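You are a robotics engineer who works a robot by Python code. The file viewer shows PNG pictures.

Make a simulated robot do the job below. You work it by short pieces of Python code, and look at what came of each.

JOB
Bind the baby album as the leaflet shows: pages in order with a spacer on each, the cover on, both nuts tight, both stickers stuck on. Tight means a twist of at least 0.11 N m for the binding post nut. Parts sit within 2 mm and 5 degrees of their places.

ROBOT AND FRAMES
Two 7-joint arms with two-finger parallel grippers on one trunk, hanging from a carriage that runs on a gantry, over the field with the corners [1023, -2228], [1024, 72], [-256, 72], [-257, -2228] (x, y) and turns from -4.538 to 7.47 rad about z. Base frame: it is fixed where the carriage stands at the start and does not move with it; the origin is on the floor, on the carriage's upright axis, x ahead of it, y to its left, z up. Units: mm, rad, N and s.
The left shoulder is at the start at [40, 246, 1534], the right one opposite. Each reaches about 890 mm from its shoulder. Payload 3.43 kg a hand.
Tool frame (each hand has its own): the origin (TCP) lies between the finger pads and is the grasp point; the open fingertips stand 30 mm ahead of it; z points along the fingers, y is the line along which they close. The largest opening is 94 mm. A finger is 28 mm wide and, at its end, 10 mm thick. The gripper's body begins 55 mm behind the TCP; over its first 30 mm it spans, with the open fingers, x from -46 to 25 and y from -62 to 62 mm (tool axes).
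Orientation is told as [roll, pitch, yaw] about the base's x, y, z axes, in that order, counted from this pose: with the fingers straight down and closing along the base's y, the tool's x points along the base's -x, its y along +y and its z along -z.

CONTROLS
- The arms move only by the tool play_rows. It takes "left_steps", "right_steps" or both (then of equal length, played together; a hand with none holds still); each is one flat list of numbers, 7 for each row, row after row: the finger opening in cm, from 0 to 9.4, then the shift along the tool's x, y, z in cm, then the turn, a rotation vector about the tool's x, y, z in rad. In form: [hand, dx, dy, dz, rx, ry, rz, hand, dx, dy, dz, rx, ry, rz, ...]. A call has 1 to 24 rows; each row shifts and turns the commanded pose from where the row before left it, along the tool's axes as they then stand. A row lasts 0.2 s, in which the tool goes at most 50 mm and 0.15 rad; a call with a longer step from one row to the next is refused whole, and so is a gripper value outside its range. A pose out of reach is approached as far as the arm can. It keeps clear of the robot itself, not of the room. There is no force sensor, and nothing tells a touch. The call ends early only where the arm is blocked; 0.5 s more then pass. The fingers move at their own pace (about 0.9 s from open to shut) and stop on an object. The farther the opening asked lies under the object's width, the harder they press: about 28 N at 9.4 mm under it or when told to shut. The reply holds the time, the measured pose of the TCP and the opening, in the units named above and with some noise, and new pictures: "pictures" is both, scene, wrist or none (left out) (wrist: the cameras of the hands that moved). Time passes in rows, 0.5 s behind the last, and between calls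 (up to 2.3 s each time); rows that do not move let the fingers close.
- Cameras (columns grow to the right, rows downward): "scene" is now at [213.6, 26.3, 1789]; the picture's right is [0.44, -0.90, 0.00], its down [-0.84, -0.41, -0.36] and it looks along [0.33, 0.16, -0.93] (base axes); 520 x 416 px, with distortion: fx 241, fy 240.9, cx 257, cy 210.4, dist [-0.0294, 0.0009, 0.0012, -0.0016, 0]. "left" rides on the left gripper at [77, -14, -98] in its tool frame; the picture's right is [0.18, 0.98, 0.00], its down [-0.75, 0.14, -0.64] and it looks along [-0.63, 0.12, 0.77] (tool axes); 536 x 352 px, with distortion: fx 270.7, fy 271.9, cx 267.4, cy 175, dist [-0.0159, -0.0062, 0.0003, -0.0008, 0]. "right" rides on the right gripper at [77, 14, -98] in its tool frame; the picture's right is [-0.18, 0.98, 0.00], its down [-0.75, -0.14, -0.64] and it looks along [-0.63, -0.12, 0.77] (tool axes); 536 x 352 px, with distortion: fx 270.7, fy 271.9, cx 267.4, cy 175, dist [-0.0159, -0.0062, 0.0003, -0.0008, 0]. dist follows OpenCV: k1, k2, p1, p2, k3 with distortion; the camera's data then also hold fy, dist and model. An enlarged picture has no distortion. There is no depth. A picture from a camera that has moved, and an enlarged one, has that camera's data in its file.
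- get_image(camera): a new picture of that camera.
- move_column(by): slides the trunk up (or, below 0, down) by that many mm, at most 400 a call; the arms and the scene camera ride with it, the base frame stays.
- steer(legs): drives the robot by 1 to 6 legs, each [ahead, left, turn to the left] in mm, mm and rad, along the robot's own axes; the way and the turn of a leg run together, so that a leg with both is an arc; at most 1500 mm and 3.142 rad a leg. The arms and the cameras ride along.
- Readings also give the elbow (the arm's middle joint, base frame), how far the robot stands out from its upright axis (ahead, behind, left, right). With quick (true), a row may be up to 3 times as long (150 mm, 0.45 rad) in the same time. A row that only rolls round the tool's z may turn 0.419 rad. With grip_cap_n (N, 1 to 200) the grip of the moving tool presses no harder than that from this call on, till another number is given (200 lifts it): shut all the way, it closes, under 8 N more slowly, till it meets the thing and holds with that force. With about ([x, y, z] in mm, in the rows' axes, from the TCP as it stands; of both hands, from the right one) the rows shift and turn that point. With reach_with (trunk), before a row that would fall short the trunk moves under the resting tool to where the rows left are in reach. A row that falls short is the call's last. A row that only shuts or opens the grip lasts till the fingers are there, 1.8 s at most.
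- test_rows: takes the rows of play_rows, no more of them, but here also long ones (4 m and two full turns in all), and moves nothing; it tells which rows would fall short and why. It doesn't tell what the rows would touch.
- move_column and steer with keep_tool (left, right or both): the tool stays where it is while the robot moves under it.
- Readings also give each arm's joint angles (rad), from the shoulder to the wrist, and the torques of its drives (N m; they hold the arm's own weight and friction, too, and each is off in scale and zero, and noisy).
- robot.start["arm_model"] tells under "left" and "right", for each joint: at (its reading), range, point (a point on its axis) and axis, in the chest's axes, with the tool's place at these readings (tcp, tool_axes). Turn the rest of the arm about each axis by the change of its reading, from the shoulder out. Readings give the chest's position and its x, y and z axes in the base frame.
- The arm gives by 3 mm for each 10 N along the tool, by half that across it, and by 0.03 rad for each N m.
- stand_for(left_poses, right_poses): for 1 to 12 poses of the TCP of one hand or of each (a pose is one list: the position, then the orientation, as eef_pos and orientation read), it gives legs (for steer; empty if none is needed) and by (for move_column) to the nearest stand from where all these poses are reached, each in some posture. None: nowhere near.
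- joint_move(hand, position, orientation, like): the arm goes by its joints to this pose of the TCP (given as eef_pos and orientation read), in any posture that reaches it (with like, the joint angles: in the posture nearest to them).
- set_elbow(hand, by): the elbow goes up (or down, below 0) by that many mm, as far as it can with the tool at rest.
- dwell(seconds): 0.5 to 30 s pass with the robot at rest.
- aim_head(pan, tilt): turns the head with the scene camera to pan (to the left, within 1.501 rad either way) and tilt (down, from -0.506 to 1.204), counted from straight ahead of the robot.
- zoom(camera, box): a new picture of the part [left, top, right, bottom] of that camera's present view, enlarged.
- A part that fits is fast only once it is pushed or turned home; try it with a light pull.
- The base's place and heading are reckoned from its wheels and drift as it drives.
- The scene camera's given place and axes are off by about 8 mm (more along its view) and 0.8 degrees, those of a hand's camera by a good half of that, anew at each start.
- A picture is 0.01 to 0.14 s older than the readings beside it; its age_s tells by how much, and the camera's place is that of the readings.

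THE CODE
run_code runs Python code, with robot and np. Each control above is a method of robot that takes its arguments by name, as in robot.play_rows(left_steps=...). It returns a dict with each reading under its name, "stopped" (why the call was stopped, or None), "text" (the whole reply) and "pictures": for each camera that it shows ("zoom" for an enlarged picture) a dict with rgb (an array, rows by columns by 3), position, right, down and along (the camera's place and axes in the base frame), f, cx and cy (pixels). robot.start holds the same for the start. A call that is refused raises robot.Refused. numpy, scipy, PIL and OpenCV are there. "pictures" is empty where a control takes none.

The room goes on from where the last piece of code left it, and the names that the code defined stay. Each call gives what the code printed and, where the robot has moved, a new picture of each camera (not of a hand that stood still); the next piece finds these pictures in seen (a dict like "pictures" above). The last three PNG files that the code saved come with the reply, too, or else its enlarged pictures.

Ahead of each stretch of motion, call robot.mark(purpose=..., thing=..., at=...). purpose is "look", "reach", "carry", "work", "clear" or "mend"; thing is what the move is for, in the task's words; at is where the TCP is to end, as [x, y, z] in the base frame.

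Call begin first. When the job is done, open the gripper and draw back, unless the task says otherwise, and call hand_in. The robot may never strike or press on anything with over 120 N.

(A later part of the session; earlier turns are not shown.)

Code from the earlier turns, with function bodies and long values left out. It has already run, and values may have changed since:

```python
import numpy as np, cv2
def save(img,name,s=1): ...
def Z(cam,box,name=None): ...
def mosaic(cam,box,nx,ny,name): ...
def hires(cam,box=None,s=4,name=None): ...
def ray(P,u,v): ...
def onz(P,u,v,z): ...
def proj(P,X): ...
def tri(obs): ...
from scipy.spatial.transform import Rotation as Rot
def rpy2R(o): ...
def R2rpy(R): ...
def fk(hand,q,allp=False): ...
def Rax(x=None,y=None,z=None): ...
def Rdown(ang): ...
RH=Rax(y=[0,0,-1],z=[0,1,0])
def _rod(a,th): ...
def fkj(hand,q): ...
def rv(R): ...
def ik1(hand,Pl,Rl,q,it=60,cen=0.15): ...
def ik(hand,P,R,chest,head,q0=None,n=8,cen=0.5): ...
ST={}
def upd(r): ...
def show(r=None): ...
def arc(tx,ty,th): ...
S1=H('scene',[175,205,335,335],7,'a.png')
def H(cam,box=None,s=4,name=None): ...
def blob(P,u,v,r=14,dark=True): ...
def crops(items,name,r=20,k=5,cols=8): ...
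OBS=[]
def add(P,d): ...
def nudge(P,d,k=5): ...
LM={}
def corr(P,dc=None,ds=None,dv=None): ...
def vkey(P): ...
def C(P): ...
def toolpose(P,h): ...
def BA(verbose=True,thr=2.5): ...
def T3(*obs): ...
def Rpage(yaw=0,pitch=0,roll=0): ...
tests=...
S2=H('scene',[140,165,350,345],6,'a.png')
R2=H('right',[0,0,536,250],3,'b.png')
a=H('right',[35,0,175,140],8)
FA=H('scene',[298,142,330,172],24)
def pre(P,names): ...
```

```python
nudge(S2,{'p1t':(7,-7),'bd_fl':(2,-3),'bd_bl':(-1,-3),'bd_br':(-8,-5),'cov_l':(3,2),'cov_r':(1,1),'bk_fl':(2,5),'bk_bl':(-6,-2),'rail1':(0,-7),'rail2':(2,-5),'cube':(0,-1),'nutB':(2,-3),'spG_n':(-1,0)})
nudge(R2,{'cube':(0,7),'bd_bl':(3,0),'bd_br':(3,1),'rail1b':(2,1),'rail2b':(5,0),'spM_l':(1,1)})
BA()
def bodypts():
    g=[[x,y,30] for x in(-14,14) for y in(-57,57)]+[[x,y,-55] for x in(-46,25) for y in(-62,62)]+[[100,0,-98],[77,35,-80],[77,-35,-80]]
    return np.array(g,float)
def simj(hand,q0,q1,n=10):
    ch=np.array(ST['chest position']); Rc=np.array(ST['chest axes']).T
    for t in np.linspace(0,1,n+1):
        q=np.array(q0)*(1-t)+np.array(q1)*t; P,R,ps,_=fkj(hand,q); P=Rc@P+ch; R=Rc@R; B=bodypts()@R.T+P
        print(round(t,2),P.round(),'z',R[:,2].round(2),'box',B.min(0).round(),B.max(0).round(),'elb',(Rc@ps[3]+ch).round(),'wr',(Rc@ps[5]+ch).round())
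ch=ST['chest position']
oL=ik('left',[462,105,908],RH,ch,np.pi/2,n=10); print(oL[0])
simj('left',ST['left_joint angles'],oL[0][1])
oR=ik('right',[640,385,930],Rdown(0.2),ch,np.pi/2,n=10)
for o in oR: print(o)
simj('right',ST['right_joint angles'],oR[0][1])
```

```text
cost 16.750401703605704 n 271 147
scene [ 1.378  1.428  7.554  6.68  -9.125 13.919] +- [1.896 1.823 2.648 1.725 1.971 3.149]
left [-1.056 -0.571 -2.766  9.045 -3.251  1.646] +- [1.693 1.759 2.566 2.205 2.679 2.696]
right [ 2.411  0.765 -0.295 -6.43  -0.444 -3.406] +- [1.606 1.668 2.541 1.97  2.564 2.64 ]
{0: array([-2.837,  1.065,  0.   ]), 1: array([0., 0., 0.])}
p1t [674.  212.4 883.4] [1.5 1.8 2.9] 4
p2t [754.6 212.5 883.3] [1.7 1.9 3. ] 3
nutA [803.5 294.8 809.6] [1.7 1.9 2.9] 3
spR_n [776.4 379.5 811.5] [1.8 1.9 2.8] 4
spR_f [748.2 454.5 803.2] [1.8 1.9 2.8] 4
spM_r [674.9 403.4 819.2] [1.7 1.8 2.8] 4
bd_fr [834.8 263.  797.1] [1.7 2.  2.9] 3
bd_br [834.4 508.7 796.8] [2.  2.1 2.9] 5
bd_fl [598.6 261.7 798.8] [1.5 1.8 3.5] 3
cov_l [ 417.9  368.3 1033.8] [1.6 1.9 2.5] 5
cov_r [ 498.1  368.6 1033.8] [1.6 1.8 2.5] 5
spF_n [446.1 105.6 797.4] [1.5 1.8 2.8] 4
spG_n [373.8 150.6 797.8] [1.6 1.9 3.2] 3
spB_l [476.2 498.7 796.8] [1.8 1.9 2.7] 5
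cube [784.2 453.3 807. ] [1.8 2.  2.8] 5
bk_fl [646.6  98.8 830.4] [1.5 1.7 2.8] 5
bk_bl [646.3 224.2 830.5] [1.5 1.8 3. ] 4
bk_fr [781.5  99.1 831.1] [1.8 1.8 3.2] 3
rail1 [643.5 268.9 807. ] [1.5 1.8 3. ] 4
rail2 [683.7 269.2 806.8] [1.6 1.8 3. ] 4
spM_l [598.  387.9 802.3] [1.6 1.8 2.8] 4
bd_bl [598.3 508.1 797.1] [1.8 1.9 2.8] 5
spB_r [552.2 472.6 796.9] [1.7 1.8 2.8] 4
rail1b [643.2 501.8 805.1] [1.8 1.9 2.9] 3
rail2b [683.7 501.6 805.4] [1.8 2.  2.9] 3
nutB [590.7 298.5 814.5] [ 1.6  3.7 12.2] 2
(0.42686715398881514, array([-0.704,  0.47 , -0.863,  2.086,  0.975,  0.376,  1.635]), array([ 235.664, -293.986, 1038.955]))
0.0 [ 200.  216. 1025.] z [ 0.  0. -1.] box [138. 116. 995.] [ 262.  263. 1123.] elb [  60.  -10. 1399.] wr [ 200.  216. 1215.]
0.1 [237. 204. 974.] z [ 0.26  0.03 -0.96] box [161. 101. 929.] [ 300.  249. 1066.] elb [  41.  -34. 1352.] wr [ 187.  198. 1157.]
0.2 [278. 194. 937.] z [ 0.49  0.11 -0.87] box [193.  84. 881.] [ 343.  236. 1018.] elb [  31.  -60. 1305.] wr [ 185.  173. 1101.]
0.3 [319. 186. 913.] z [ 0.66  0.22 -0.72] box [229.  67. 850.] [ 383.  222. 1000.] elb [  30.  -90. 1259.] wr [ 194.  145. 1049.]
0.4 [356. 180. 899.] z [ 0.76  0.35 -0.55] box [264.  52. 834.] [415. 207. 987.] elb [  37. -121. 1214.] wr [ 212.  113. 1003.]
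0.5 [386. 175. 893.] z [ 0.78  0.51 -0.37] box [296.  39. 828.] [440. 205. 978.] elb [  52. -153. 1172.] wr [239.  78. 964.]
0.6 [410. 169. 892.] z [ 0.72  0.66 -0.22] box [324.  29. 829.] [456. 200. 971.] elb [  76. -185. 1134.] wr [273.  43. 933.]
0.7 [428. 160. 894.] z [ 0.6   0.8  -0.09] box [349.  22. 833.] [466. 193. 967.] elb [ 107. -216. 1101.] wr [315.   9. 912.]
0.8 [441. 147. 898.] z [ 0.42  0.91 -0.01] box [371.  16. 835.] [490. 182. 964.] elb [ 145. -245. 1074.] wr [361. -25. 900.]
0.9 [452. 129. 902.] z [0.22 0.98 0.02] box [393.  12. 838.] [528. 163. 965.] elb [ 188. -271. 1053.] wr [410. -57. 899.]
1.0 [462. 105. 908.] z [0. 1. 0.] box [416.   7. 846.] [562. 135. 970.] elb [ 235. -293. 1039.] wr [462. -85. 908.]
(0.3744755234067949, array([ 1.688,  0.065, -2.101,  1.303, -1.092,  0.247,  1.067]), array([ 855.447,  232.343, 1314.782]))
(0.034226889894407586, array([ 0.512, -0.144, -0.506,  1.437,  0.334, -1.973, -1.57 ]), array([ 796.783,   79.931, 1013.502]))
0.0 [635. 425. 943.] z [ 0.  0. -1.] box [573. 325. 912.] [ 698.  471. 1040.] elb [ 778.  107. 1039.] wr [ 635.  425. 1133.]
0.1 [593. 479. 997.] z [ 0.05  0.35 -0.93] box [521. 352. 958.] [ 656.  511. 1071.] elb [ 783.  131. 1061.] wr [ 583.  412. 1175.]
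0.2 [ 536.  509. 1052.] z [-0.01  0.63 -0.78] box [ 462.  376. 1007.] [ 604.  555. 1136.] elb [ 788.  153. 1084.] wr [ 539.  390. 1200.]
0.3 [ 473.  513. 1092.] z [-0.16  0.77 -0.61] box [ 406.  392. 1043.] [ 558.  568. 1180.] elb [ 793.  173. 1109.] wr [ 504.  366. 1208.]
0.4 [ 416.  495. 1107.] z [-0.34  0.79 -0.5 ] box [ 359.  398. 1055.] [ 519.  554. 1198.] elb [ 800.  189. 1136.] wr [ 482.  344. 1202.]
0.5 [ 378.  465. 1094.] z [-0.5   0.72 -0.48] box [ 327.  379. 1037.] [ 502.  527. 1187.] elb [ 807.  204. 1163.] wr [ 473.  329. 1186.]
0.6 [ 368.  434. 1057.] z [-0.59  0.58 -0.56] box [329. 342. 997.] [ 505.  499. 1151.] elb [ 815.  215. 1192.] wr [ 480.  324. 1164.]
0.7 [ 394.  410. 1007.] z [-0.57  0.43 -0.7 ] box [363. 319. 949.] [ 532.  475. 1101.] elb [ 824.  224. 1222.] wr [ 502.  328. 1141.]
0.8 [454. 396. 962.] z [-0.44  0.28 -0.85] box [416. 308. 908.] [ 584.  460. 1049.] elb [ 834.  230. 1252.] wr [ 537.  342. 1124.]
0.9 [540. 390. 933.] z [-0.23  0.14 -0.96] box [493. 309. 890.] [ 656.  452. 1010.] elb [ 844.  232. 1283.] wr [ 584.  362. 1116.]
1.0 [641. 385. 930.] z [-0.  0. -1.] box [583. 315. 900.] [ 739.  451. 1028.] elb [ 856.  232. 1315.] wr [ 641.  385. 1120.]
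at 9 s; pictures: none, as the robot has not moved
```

```python
def pose(h): return np.array(ST[h+'_eef_pos'],float),rpy2R(ST[h+'_orientation'])
CMD={h:pose(h) for h in('left','right')}; GAP={'left':94.,'right':94.}
def rmat(v): return cv2.Rodrigues(np.array(v,float))[0]
def path(h,wps,v=40.,w=0.13,blend=25.,start=None,g0=None,n=None):
    """wps: list of dict(p=,R=,g=,v=,b=). returns list of (p,R,g) per row"""
    p,R=CMD[h] if start is None else start; g=GAP[h] if g0 is None else g0
    K=[(p,R,g)]; T=[0.]; B=[0]
    for wp in wps:
        p1=np.array(wp.get('p',p),float); R1=wp.get('R',R); g1=wp.get('g',g)
        a=rv(R.T@R1); roll=np.linalg.norm(a[:2])<1e-4 and np.linalg.norm(p1-p)<0.05
        d=max(np.linalg.norm(p1-p)/wp.get('v',v),np.linalg.norm(a)/wp.get('w',w),wp.get('t',0),1e-3)
        T.append(T[-1]+d); K.append((p1,R1,g1)); B.append(wp.get('b',blend)); p,R,g=p1,R1,g1
    def lin(t):
        t=min(max(t,0),T[-1]); i=min(max(np.searchsorted(T,t)-1,0),len(T)-2); s=(t-T[i])/(T[i+1]-T[i])
        return K[i][0]*(1-s)+K[i+1][0]*s, K[i][1]@rmat(s*rv(K[i][1].T@K[i+1][1])), K[i][2]*(1-s)+K[i+1][2]*s
    def at(t):
        for i in range(1,len(T)-1):
            la=np.linalg.norm(K[i][0]-K[i-1][0]); lb=np.linalg.norm(K[i+1][0]-K[i][0])
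            if B[i]<=0 or la<1e-6 or lb<1e-6: continue
            ta=min(B[i]/la,.5)*(T[i]-T[i-1]); tb=min(B[i]/lb,.5)*(T[i+1]-T[i])
            if T[i]-ta<t<T[i]+tb:
                s=(t-T[i]+ta)/(ta+tb); a=lin(T[i]-ta+s*ta); b=lin(T[i]+s*tb)
                return a[0]*(1-s)+b[0]*s, a[1]@rmat(s*rv(a[1].T@b[1])), a[2]*(1-s)+b[2]*s
        return lin(t)
    N=max(int(np.ceil(T[-1]+(1.0 if T[-1]>1 else 0))),1) if n is None else n
    wts=np.ones(N)
    if N>=3: wts[0]=wts[-1]=0.5
    ts=np.cumsum(wts)/wts.sum()*T[-1]
    return [at(t) for t in ts]
def torows(h,seq):
    p,R=CMD[h]; out=[]
    for p1,R1,g in seq:
        out+=[float(np.clip(g/10,0,9.4))]+[float(x) for x in R.T@(p1-p)/10]+[float(x) for x in rv(R.T@R1)]; p,R=p1,R1
    return out
def test(**seqs):
    n=max(len(s) for s in seqs.values())
    kw={h+'_steps':torows(h,s+[s[-1]]*(n-len(s)))[:24*7] for h,s in seqs.items()}
    r=robot.test_rows(**kw); print(n,'rows:',r['text']); return r
def play(cap=None,quiet=False,**seqs):
    n=max(len(s) for s in seqs.values()); seqs={h:s+[s[-1]]*(n-len(s)) for h,s in seqs.items()}
    for i in range(0,n,24):
        kw={h+'_steps':torows(h,s[i:i+24]) for h,s in seqs.items()}
        if cap is not None: kw['grip_cap_n']=cap
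        r=upd(robot.play_rows(**kw))
        for h,s in seqs.items():
            e=s[i:i+24][-1]; CMD[h]=(e[0],e[1]); GAP[h]=e[2]
        extra=[l for l in r['text'].split('\n') if not any(l.startswith(k) for k in('time','left_','right_','trunk t','robot x','stands out','chest','head pan'))]
        if extra: print('NOTE',extra)
        if r['stopped']: print('STOPPED',r['stopped']); break
    for h in seqs:
        p,R=pose(h)
        if not quiet: print(h,'at',p,'gap',ST[h+'_finger_gap'],'err',(p-CMD[h][0]).round(1),(rv(R@CMD[h][1].T)*1000).round(1),'q',np.array(ST[h+'_joint angles']).round(2),'elbow',ST[h+'_elbow'],'chest',ST['chest position'])
    return r
sL=path('left',[dict(p=[260,40,960],R=CMD['left'][1]@rmat(0.6*rv(CMD['left'][1].T@RH)),g=40,b=80),dict(p=[462,40,912],R=RH,g=16,b=60),dict(p=[462,105,912])],v=45,w=0.145)
print(len(sL)); test(left=sL)
# null-space trace of the right arm
def nulltrace(h,P,R,q,steps=40,sgn=1):
    ch=np.array(ST['chest position']); Rc=np.array(ST['chest axes']).T; Pl=Rc.T@(P-ch); Rl=Rc.T@R; prev=None; q=np.array(q)
    for i in range(steps):
        q,e,ps=ik1(h,Pl,Rl,q,it=8,cen=0); J=fkj(h,q)[3]; nv=np.linalg.svd(J)[2][-1]
        if prev is None: nv*=sgn*np.sign(nv[2])
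        elif nv@prev<0: nv=-nv
        prev=nv
        if i%3==0: print(q.round(2),round(e,1),(Rc@ps[3]+ch).round())
        q=q+0.15*nv
nulltrace('right',*pose('right'),ST['right_joint angles'],sgn=-1)
```

```text
17
17 rows: left hand would fall short: row 7, 8, 9, 10, 11, 12, 13, 14, 15, 16, 17 (row 7: joint 2, 4 at its end (1 is at the shoulder); short by 26.0 mm and 0.175 rad; another posture of the arm reaches the last pose; with reach_with the robot looks for a place from which the rows are in reach)
[ 0.62 -0.21 -0.41  1.28  0.22 -1.93  0.24] 0.0 [ 778.  106. 1039.]
[ 0.66 -0.18 -0.54  1.24  0.56 -1.94 -0.  ] 0.0 [ 786.  117. 1046.]
[ 0.73 -0.16 -0.66  1.16  0.9  -1.98 -0.25] 0.0 [ 789.  132. 1059.]
[ 0.79 -0.15 -0.76  1.07  1.17 -2.01 -0.46] 12.5 [ 789.  145. 1074.]
[ 0.82 -0.15 -0.8   1.03  1.26 -2.01 -0.53] 23.1 [ 788.  151. 1081.]
[ 0.83 -0.15 -0.81  1.02  1.27 -2.01 -0.54] 25.7 [ 788.  152. 1082.]
[ 0.83 -0.15 -0.82  1.02  1.28 -2.01 -0.54] 26.1 [ 788.  152. 1082.]
[ 0.83 -0.15 -0.82  1.02  1.28 -2.01 -0.54] 26.2 [ 788.  152. 1082.]
[ 0.83 -0.15 -0.82  1.02  1.28 -2.01 -0.54] 26.2 [ 788.  152. 1082.]
[ 0.83 -0.15 -0.82  1.02  1.28 -2.01 -0.54] 26.2 [ 788.  152. 1082.]
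[ 0.83 -0.15 -0.82  1.02  1.28 -2.01 -0.54] 26.2 [ 788.  152. 1082.]
[ 0.83 -0.15 -0.82  1.02  1.28 -2.01 -0.54] 26.2 [ 788.  152. 1082.]
[ 0.83 -0.15 -0.82  1.02  1.28 -2.01 -0.54] 26.2 [ 788.  152. 1082.]
[ 0.83 -0.15 -0.82  1.02  1.28 -2.01 -0.54] 26.2 [ 788.  152. 1082.]
at 9 s; pictures: scene
```

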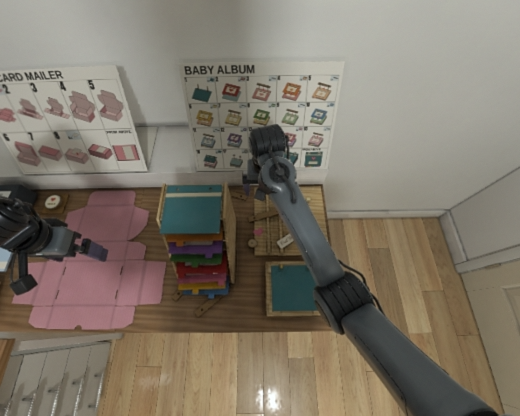

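```python
def fkw(hand,q):
    ch=np.array(ST['chest position']); Rc=np.array(ST['chest axes']).T
    P,R,ps,_=fkj(hand,q); return Rc@P+ch,Rc@R,ps@Rc.T+ch
q0=np.array(ST['right_joint angles'])
B=([790,260,990],Rdown(0.2))
oB=ik('right',*B,ch,np.pi/2,n=12)
for o in oB: print(o)
qB=oB[0][1]
res=[]
for x in(720,780,840):
  for y in(250,330,400):
    for z in(960,1000):
      for lean in(0.2,0.5,0.8):
        for yaw in(-np.pi/2,-0.8):
            R=Rot.from_euler('x',lean).as_matrix()@Rdown(yaw)
            o=ik('right',[x,y,z],R,ch,np.pi/2,q0=q0,cen=0.05)
            if not o: continue
            qa=o[0][1]; Ps=np.array([fkw('right',qa*(1-t)+qB*t)[0] for t in np.linspace(0,1,11)])
            L=np.linalg.norm(np.diff(Ps,axis=0),axis=1).sum()+np.linalg.norm(np.array([x,y,z])-pose('right')[0])
            res.append((round(L),x,y,z,lean,round(yaw,2),round(o[0][0],2),Ps.min(0).round(),Ps.max(0).round(),qa.round(2)))
res.sort(key=lambda r:r[0])
for r in res[:8]: print(r)
print([r for r in res if r[1]==840][:4])
oL=ik('left',[440,20,915],RH,ch,np.pi/2,n=10); print(oL[0])
simj('left',ST['left_joint angles'],oL[0][1])
```

```text
(0.3457025610128859, array([ 1.932,  0.614, -2.142,  2.092, -1.12 ,  0.085,  1.212]), array([1034.07 ,  172.131, 1378.074]))
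(480, 720, 250, 960, 0.8, -1.57, 0.16, array([624., 250., 954.]), array([791., 270., 990.]), array([ 0.72,  0.79, -1.46,  2.35,  0.01, -1.56,  1.48]))
(480, 720, 250, 960, 0.8, -0.8, 0.16, array([622., 250., 953.]), array([791., 265., 990.]), array([ 0.59,  0.77, -1.27,  2.35, -0.25, -1.56,  0.84]))
(524, 780, 250, 960, 0.8, -0.8, 0.1, array([647., 244., 955.]), array([791., 265., 990.]), array([ 0.51,  0.98, -1.18,  2.42, -0.19, -1.41,  0.77]))
(532, 780, 250, 960, 0.8, -1.57, 0.1, array([644., 248., 956.]), array([791., 270., 990.]), array([ 0.6 ,  1.  , -1.35,  2.42,  0.06, -1.41,  1.39]))
(554, 720, 330, 960, 0.8, -0.8, 0.36, array([571., 260., 960.]), array([ 791.,  340., 1013.]), array([ 0.44,  0.63, -1.  ,  2.16, -0.01, -1.44,  0.36]))
(567, 720, 250, 1000, 0.8, -1.57, 0.09, array([593., 246., 963.]), array([ 791.,  269., 1020.]), array([ 0.51,  0.74, -1.15,  2.42, -0.04, -1.64,  1.31]))
(578, 720, 250, 1000, 0.8, -0.8, 0.09, array([588., 240., 962.]), array([ 791.,  265., 1020.]), array([ 0.42,  0.7 , -1.03,  2.42, -0.19, -1.64,  0.58]))
(592, 720, 330, 960, 0.8, -1.57, 0.36, array([557., 260., 960.]), array([ 791.,  345., 1027.]), array([ 0.46,  0.63, -1.09,  2.15,  0.33, -1.44,  0.87]))
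[(837, 840, 250, 960, 0.8, -0.8, 0.07, array([569., 209., 960.]), array([ 841.,  282., 1029.]), array([-0.21,  0.85, -0.48,  2.45,  0.12, -1.23,  0.07])), (972, 840, 250, 960, 0.8, -1.57, 0.07, array([524., 194., 960.]), array([ 841.,  293., 1072.]), array([-0.31,  0.66, -0.41,  2.45,  0.31, -1.22,  0.47])), (1053, 840, 330, 960, 0.8, -0.8, 0.27, array([485., 216., 960.]), array([ 841.,  365., 1123.]), array([-0.14,  0.32, -0.17,  2.24, -0.15, -1.26, -0.28])), (1070, 840, 400, 960, 0.8, -0.8, 0.48, array([480., 251., 960.]), array([ 841.,  432., 1146.]), array([ 0.05,  0.23, -0.14,  2.03, -0.21, -1.25, -0.31]))]
(0.28648705955519216, array([-0.865,  0.571, -0.944,  2.099,  1.128,  0.558,  1.717]), array([ 206.161, -322.625, 1082.943]))
0.0 [ 200.  216. 1025.] z [ 0.  0. -1.] box [138. 116. 995.] [ 262.  263. 1123.] elb [  60.  -10. 1399.] wr [ 200.  216. 1215.]
0.1 [240. 197. 969.] z [ 0.28  0.01 -0.96] box [164.  97. 924.] [ 304.  245. 1063.] elb [  42.  -31. 1354.] wr [ 188.  196. 1152.]
0.2 [284. 179. 930.] z [ 0.52  0.06 -0.85] box [199.  74. 874.] [ 349.  226. 1015.] elb [  32.  -57. 1309.] wr [ 186.  167. 1092.]
0.3 [326. 163. 905.] z [ 0.7   0.16 -0.7 ] box [236.  49. 843.] [389. 206. 990.] elb [  29.  -86. 1266.] wr [ 194.  132. 1038.]
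0.4 [362. 150. 892.] z [ 0.8   0.3  -0.52] box [272.  25. 827.] [420. 183. 976.] elb [  34. -118. 1225.] wr [210.  92. 991.]
0.5 [390. 137. 887.] z [ 0.82  0.46 -0.34] box [303.   3. 822.] [441. 168. 967.] elb [  47. -153. 1188.] wr [235.  49. 952.]
0.6 [410. 122. 887.] z [ 0.76  0.63 -0.19] box [328. -17. 825.] [452. 156. 962.] elb [  67. -189. 1155.] wr [267.   3. 924.]
0.7 [423. 105. 891.] z [ 0.62  0.78 -0.07] box [348. -34. 831.] [457. 139. 959.] elb [  93. -225. 1128.] wr [304. -43. 905.]
0.8 [430.  82. 896.] z [ 0.44  0.9  -0.  ] box [364. -50. 834.] [477. 116. 959.] elb [ 126. -260. 1107.] wr [346. -88. 897.]
0.9 [435.  54. 904.] z [0.23 0.97 0.02] box [377. -64. 841.] [510.  87. 965.] elb [ 164. -293. 1092.] wr [ 392. -131.  901.]
1.0 [440.  20. 915.] z [0. 1. 0.] box [394. -78. 853.] [540.  50. 977.] elb [ 206. -322. 1083.] wr [ 440. -170.  915.]
at 9 s; pictures: none, as the robot has not moved
```

```python
def resample(seq,v=42,w=0.14,ease=True):
    T=[0.]
    for a,b in zip(seq[:-1],seq[1:]): T.append(T[-1]+max(np.linalg.norm(b[0]-a[0])/v,np.linalg.norm(rv(a[1].T@b[1]))/w,1e-6))
    T=np.array(T); N=int(np.ceil(T[-1]+1)); wts=np.ones(N); wts[0]=wts[-1]=.5; out=[]
    for t in np.cumsum(wts)/wts.sum()*T[-1]:
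        i=min(max(np.searchsorted(T,t)-1,0),len(T)-2); s=(t-T[i])/(T[i+1]-T[i]); a,b=seq[i],seq[i+1]
        out.append((a[0]*(1-s)+b[0]*s,a[1]@rmat(s*rv(a[1].T@b[1])),a[2]*(1-s)+b[2]*s))
    return out
def jpath(h,qs,end,g1,bump=None):
    # Bezier curve in joint space -> tool poses, pinned to the commanded start and the given end
    from math import comb
    n=len(qs)-1; ts=np.linspace(0,1,60); raw=[fkw(h,sum(comb(n,k)*(1-t)**(n-k)*t**k*np.array(qs[k]) for k in range(n+1)))[:2] for t in ts]
    d0=CMD[h][0]-raw[0][0]; r0=rv(CMD[h][1]@raw[0][1].T); d1=np.array(end[0],float)-raw[-1][0]; r1=rv(end[1]@raw[-1][1].T)
    return [(P+d0*(1-t)+d1*t+(bump(t) if bump else 0),rmat(r0*(1-t)+r1*t)@R,GAP[h]*(1-t)+g1*t) for t,(P,R) in zip(ts,raw)]
endL=([462,100,912],RH)
qL=ik('left',*endL,ch,np.pi/2,n=10)[0][1]
sL=resample(jpath('left',[ST['left_joint angles'],qL],endL,16,bump=lambda t:np.array([-25,-95,35])*np.sin(np.pi*t**1.2)))
for P,R,g in sL:
    Bx=bodypts()@R.T+P; print(P.round(),R[:,2].round(2),Bx.min(0).round(),Bx.max(0).round())
test(left=sL)
qA=np.array([0.72,0.79,-1.46,2.35,0.01,-1.56,1.48])
for k in(1.0,1.3):
    qm=(q0+qB)/2+(qA-(q0+qB)/2)*2*k*0.75
    sR=resample(jpath('right',[q0,qm,qB],B,40))
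    for P,R,g in sR:
        Bx=bodypts()@R.T+P; print(P.round(),R[:,2].round(2),Bx.min(0).round(),Bx.max(0).round())
    test(right=sR)
```

```text
[ 206.  208. 1010.] [ 0.07  0.   -1.  ] [140. 108. 977.] [ 265.  254. 1108.]
[222. 192. 988.] [ 0.2   0.02 -0.98] [150.  90. 947.] [ 284.  238. 1083.]
[240. 174. 970.] [ 0.33  0.05 -0.94] [162.  70. 922.] [ 304.  219. 1059.]
[259. 157. 955.] [ 0.44  0.08 -0.89] [175.  49. 902.] [ 324.  200. 1038.]
[277. 139. 944.] [ 0.55  0.13 -0.83] [191.  28. 887.] [ 343.  181. 1028.]
[296. 123. 937.] [ 0.64  0.19 -0.75] [207.   7. 875.] [ 361.  161. 1023.]
[315. 108. 932.] [ 0.71  0.26 -0.66] [224. -13. 868.] [ 377.  142. 1020.]
[332.  96. 929.] [ 0.75  0.33 -0.56] [241. -31. 863.] [ 392.  124. 1017.]
[349.  85. 928.] [ 0.78  0.42 -0.47] [257. -47. 862.] [ 405.  113. 1015.]
[364.  77. 927.] [ 0.78  0.5  -0.37] [274. -58. 862.] [ 417.  107. 1012.]
[378.  72. 928.] [ 0.76  0.59 -0.28] [290. -67. 863.] [ 427.  103. 1009.]
[390.  70. 928.] [ 0.71  0.68 -0.19] [306. -70. 865.] [ 435.  101. 1006.]
[402.  70. 928.] [ 0.64  0.76 -0.12] [321. -70. 866.] [ 442.  102. 1002.]
[413.  73. 927.] [ 0.55  0.83 -0.06] [337. -64. 866.] [448. 106. 997.]
[424.  77. 925.] [ 0.44  0.9  -0.02] [353. -55. 862.] [469. 112. 991.]
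[434.  83. 922.] [0.33 0.95 0.01] [370. -42. 858.] [497. 118. 986.]
[445.  90. 918.] [0.2  0.98 0.02] [387. -26. 854.] [523. 124. 980.]
[456.  97. 914.] [0.07 1.   0.01] [406.  -7. 851.] [549. 128. 976.]
[462. 100. 912.] [-0.  1. -0.] [416.   2. 850.] [562. 130. 974.]
19 rows: every row is in reach
[648. 427. 947.] [ 0.03  0.05 -1.  ] [583. 323. 915.] [ 710.  473. 1041.]
[670. 430. 958.] [ 0.1   0.14 -0.98] [601. 318. 921.] [ 731.  475. 1039.]
[688. 430. 969.] [ 0.17  0.24 -0.96] [615. 311. 930.] [ 751.  472. 1042.]
[700. 425. 981.] [ 0.22  0.35 -0.91] [624. 300. 940.] [ 764.  462. 1058.]
[706. 416. 991.] [ 0.25  0.47 -0.84] [629. 285. 950.] [ 770.  457. 1071.]
[704. 403. 999.] [ 0.25  0.59 -0.77] [628. 268. 960.] [ 768.  444. 1079.]
[ 697.  387. 1004.] [ 0.2   0.69 -0.7 ] [625. 248. 966.] [ 759.  426. 1083.]
[ 686.  369. 1006.] [ 0.12  0.76 -0.64] [616. 230. 969.] [ 747.  404. 1083.]
[ 674.  351. 1005.] [ 0.02  0.8  -0.6 ] [605. 213. 969.] [ 738.  387. 1082.]
[ 662.  334. 1002.] [-0.09  0.81 -0.58] [596. 199. 966.] [ 732.  377. 1079.]
[650. 317. 998.] [-0.19  0.8  -0.57] [587. 188. 961.] [ 726.  367. 1075.]
[641. 301. 992.] [-0.28  0.76 -0.58] [577. 180. 954.] [ 724.  356. 1071.]
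[634. 286. 985.] [-0.37  0.71 -0.6 ] [570. 174. 946.] [ 727.  345. 1065.]
[630. 272. 977.] [-0.43  0.65 -0.63] [568. 169. 936.] [ 732.  335. 1059.]
[629. 260. 969.] [-0.47  0.58 -0.66] [571. 164. 926.] [ 739.  324. 1052.]
[633. 249. 961.] [-0.5   0.5  -0.71] [580. 162. 917.] [ 752.  315. 1045.]
[641. 241. 953.] [-0.5   0.43 -0.76] [593. 159. 908.] [ 767.  307. 1038.]
[653. 236. 947.] [-0.47  0.35 -0.81] [612. 157. 901.] [ 783.  301. 1031.]
[669. 234. 943.] [-0.43  0.28 -0.86] [635. 159. 897.] [ 801.  298. 1026.]
[690. 235. 942.] [-0.37  0.21 -0.91] [664. 162. 898.] [ 819.  298. 1022.]
[715. 239. 947.] [-0.28  0.14 -0.95] [683. 166. 905.] [ 838.  301. 1021.]
[743. 246. 957.] [-0.18  0.08 -0.98] [700. 174. 920.] [ 858.  307. 1037.]
[775. 255. 977.] [-0.06  0.03 -1.  ] [721. 184. 944.] [ 878.  319. 1069.]
[790. 260. 990.] [ 0. -0. -1.] [733. 190. 960.] [ 888.  326. 1088.]
24 rows: every row is in reach
[650. 424. 945.] [ 0.03  0.03 -1.  ] [585. 321. 912.] [ 713.  472. 1039.]
[677. 421. 949.] [ 0.1   0.1  -0.99] [607. 313. 913.] [ 739.  470. 1035.]
[700. 412. 954.] [ 0.17  0.17 -0.97] [626. 300. 915.] [ 763.  462. 1028.]
[720. 398. 959.] [ 0.24  0.26 -0.94] [642. 282. 918.] [ 784.  446. 1034.]
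[734. 377. 963.] [ 0.3   0.36 -0.88] [654. 256. 921.] [ 799.  421. 1041.]
[741. 347. 964.] [ 0.31  0.48 -0.82] [661. 222. 925.] [ 806.  395. 1043.]
[741. 316. 964.] [ 0.27  0.59 -0.76] [663. 184. 928.] [ 805.  363. 1041.]
[734. 291. 964.] [ 0.18  0.67 -0.72] [661. 154. 930.] [ 797.  333. 1039.]
[724. 271. 964.] [ 0.08  0.71 -0.7 ] [657. 131. 931.] [ 784.  307. 1037.]
[712. 255. 963.] [-0.03  0.73 -0.68] [650. 116. 932.] [ 777.  290. 1035.]
[700. 242. 962.] [-0.13  0.72 -0.68] [638. 105. 931.] [ 772.  284. 1033.]
[689. 231. 960.] [-0.23  0.7  -0.68] [625.  99. 929.] [ 765.  279. 1032.]
[678. 222. 957.] [-0.31  0.66 -0.68] [614.  97. 925.] [ 759.  275. 1030.]
[670. 213. 953.] [-0.38  0.61 -0.69] [606.  98. 920.] [ 762.  272. 1027.]
[665. 206. 949.] [-0.43  0.55 -0.71] [603. 100. 914.] [ 765.  268. 1024.]
[663. 201. 944.] [-0.47  0.49 -0.74] [604. 102. 907.] [ 770.  265. 1021.]
[665. 198. 938.] [-0.48  0.42 -0.77] [610. 108. 900.] [ 781.  263. 1017.]
[670. 197. 934.] [-0.48  0.35 -0.81] [620. 115. 894.] [ 793.  262. 1013.]
[679. 199. 931.] [-0.45  0.28 -0.84] [636. 120. 890.] [ 807.  264. 1010.]
[691. 203. 929.] [-0.41  0.22 -0.88] [655. 128. 888.] [ 821.  267. 1008.]
[708. 211. 932.] [-0.35  0.16 -0.92] [679. 141. 891.] [ 835.  273. 1008.]
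[728. 222. 939.] [-0.27  0.11 -0.96] [697. 152. 900.] [ 851.  283. 1011.]
[751. 236. 953.] [-0.17  0.06 -0.98] [709. 166. 916.] [ 866.  297. 1033.]
[777. 252. 976.] [-0.06  0.02 -1.  ] [724. 182. 943.] [ 881.  317. 1068.]
[790. 260. 990.] [ 0. -0. -1.] [733. 190. 960.] [ 888.  326. 1088.]
25 rows: every row is in reach
at 9 s; pictures: scene
```

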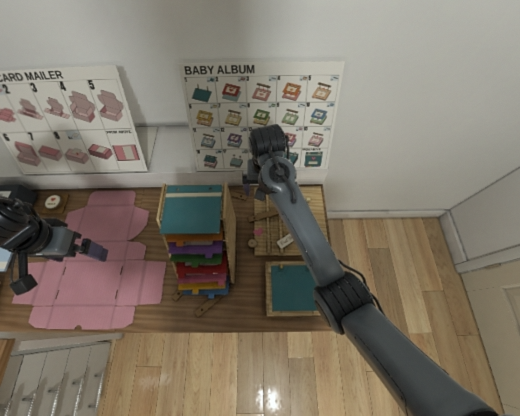

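```python
qm=(q0+qB)/2+(qA-(q0+qB)/2)*2*1.1*0.75
sR=resample(jpath('right',[q0,qm,qB],B,40,bump=lambda t:np.array([35,15,30])*np.sin(np.pi*t**1.6)),w=0.146)
r=test(right=sR)
if 'every row' in r['text'] and len(sR)<=24:
    robot.mark(purpose='reach',thing='red page (left hand); first spacer (right hand)',at=[462,100,912])
    play(left=sL,right=sR)
    S3=H('scene',[140,165,350,345],6,'a.png')
    R3=H('right',[60,0,480,250],4,'b.png')
    L3=H('left',[0,0,536,260],3,'c.png')
```

```text
24 rows: every row is in reach
NOTE ["left joints allow a turn about the tool's z of: [4.712, -1.396]", "right joints allow a turn about the tool's z of: [1.745, -4.189]"]
left at [463.7 100.3 912.8] gap 15.9 err [1.7 0.3 0.8] [-5.8 -4.  -4.6] q [-0.74  0.46 -0.84  2.11  0.94  0.39  1.62] elbow [236.9, -303.6, 1047.0] chest [613.7, -146.9, 1291.3]
right at [789.2 261.4 990.7] gap 39.8 err [-0.8  1.4  0.7] [-0.2  1.   0.6] q [ 1.58  0.71 -1.7   2.04 -1.46 -0.04  1.13] elbow [1056.0, 169.3, 1293.7] chest [613.7, -146.9, 1291.3]
at 16 s; pictures: scene, right, left, a.png, b.png, c.png
```

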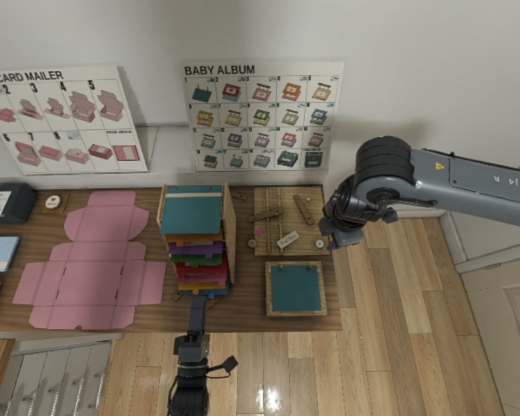

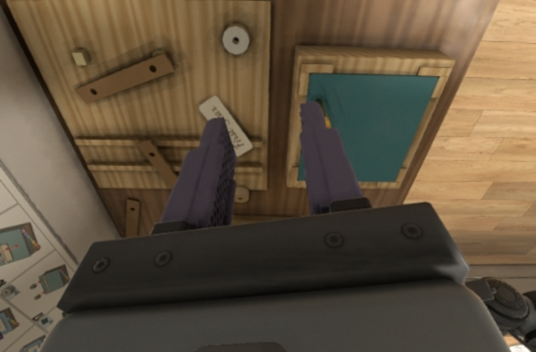

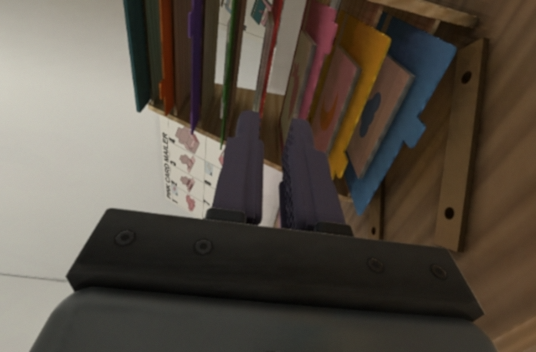

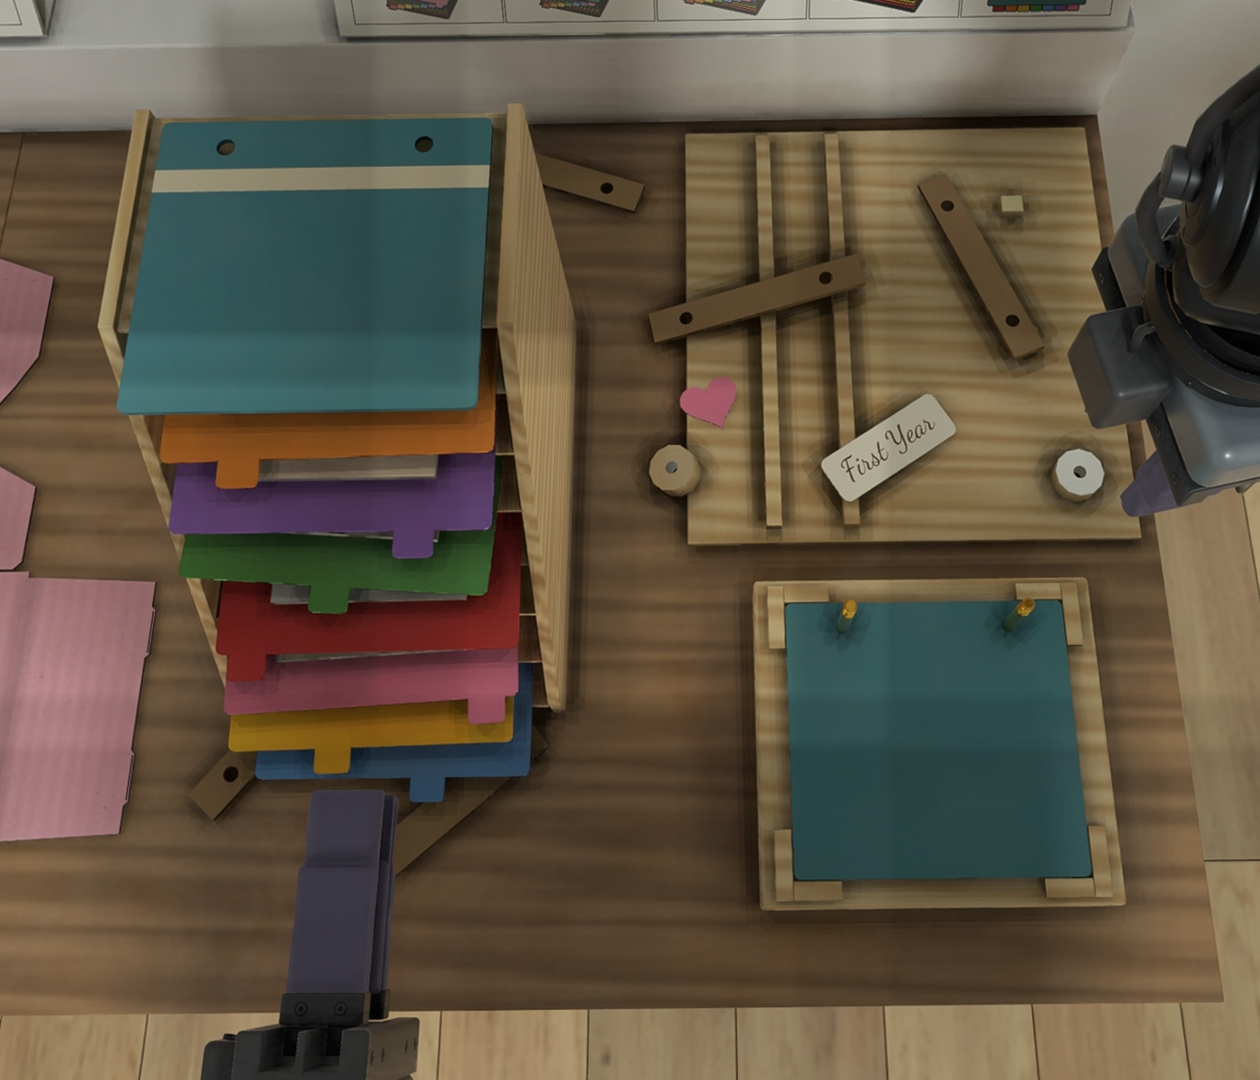

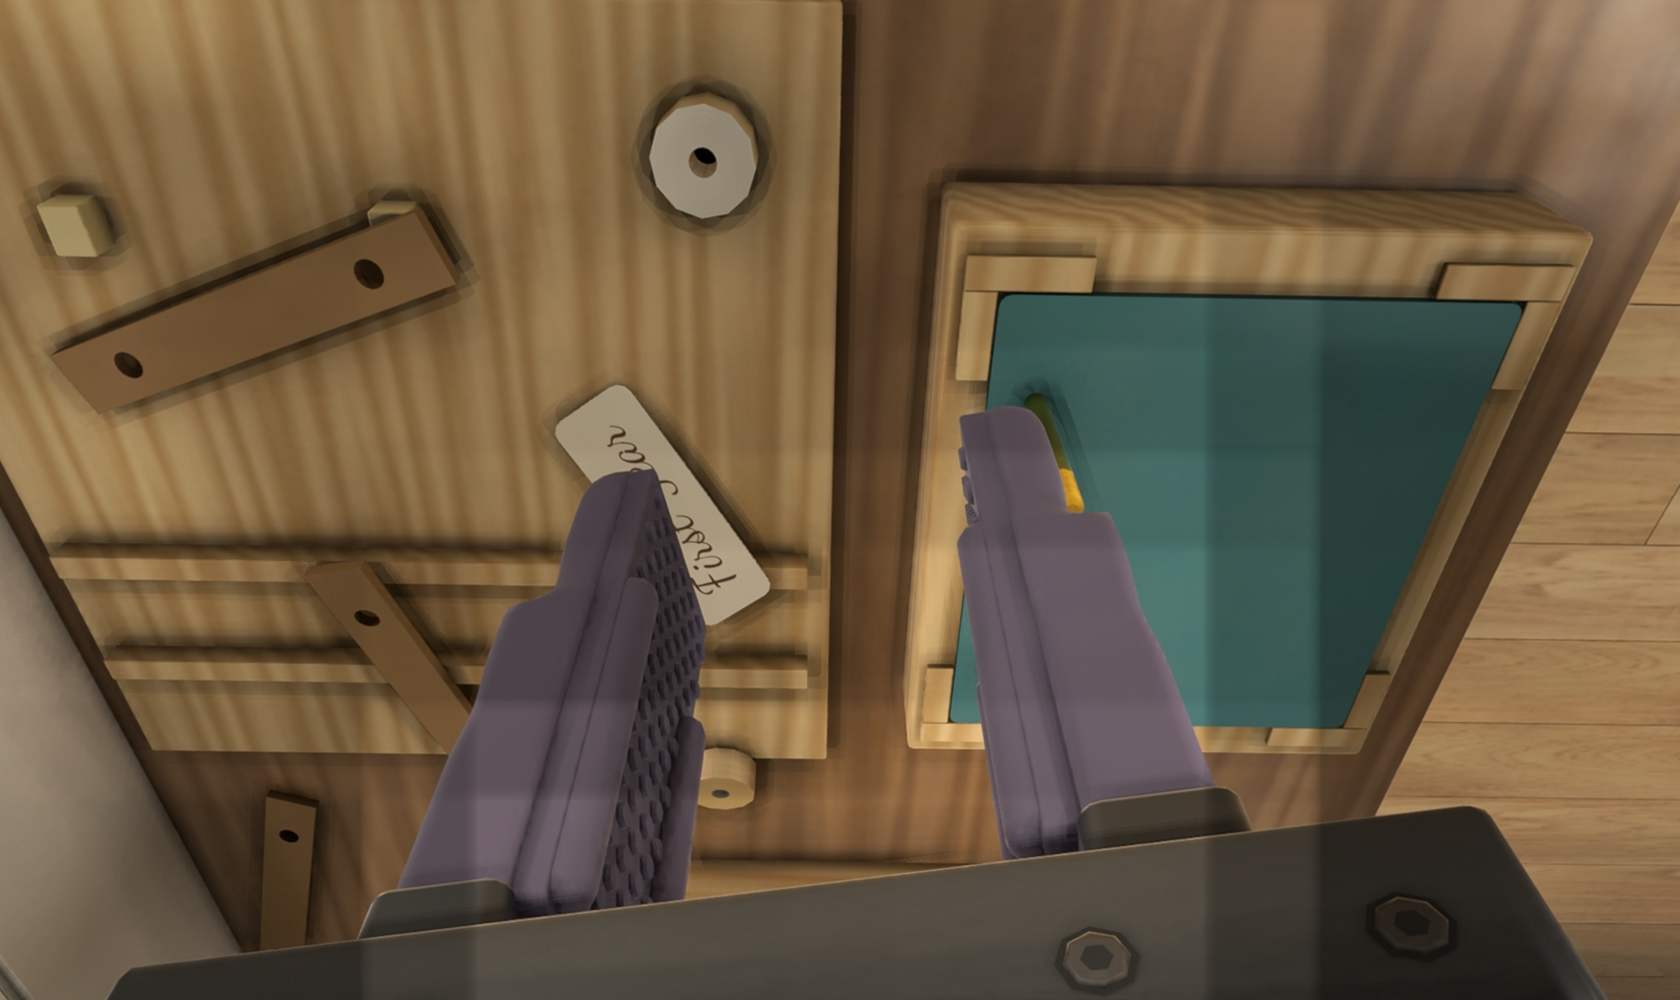

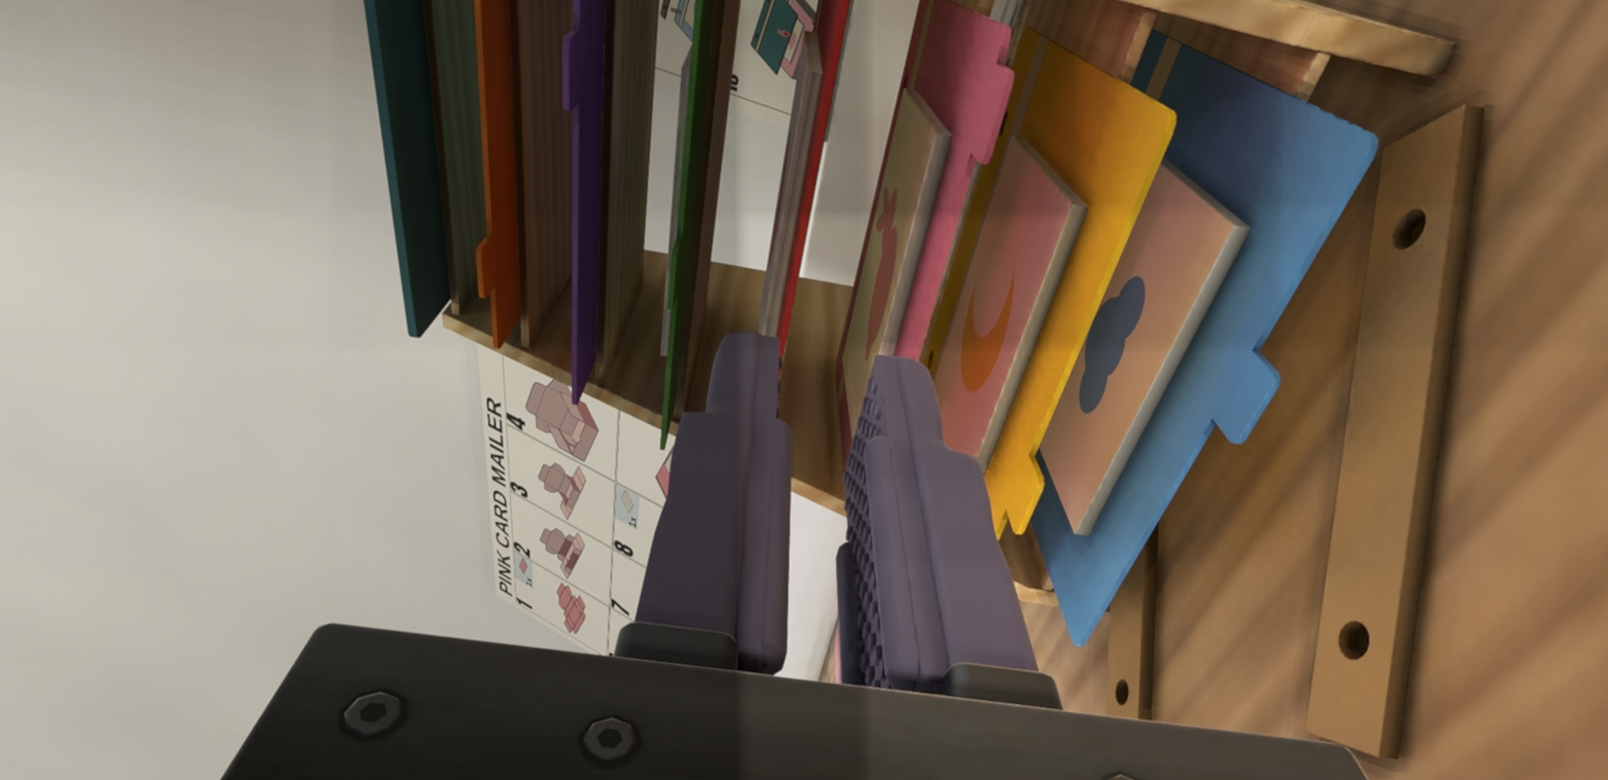

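```python
add(S3,{'p1t':(850.5,604),'p2t':(1027,602.5),'spM_l':(686,317,12),'spM_r':(825,277,12),'spR_n':(1012,320,12),'spR_f':(947,205,11),'nutA':(1080,471,10),'bd_fl':(688,544),'bd_bl':(685.5,133),'bd_br':(1085,127),'bd_fr':(1141,538),'cov_l':(226,147,15),'cov_r':(424,144,15),'spG_n':(231,773,14),'spB_r':(607,188,11),'bk_fl':(794,881),'bk_bl':(784,602),'bk_fr':(1093,879),'bk_br':(1062,599),'rail1':(774.5,525),'rail2':(852,523),'rail1b':(762.5,135),'rail2b':(831,134),'cube':(1012,203),'nutB':(671.5,466),'bluetab_r':(443,801),'blue_fr':(529,775),'blue_fl':(255,780)})
add(R3,{'spR_n':(369,273,22),'spR_f':(128,365,21),'spM_r':(366,617,18),'spB_r':(289,835,14),'nutA':(703,162),'nutB':(720,793,14),'cube':(72,230),'bd_fl':(826,758),'bd_bl':(153,750),'bk_fl':(1344,728),'bk_bl':(949,723),'bk_fr':(1525,303),'bk_br':(999,292),'rail1':(807,679),'rail2':(807,578),'rail1b':(116,670),'rail2b':(62,568)})
add(L3,{'spF_n':(1353,640,26),'spF_f':(1408,229,27),'spG_n':(1121,692,16),'blue_fr':(1382,139),'blue_fl':(1076,650)})
crops([(f"{o[0]} {o[1]['id']}",)+o[1:] for o in OBS if o[1] is S3 or o[1] is R3 or o[1] is L3],'a.png')
SA=H('scene',None,3,'b.png')
a=H('left',[320,0,536,260],5); save((255*(a['rgb']/255.)**0.6).astype(np.uint8),'c.png')
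```

```text
at 16 s; pictures: a.png, b.png, c.png
```

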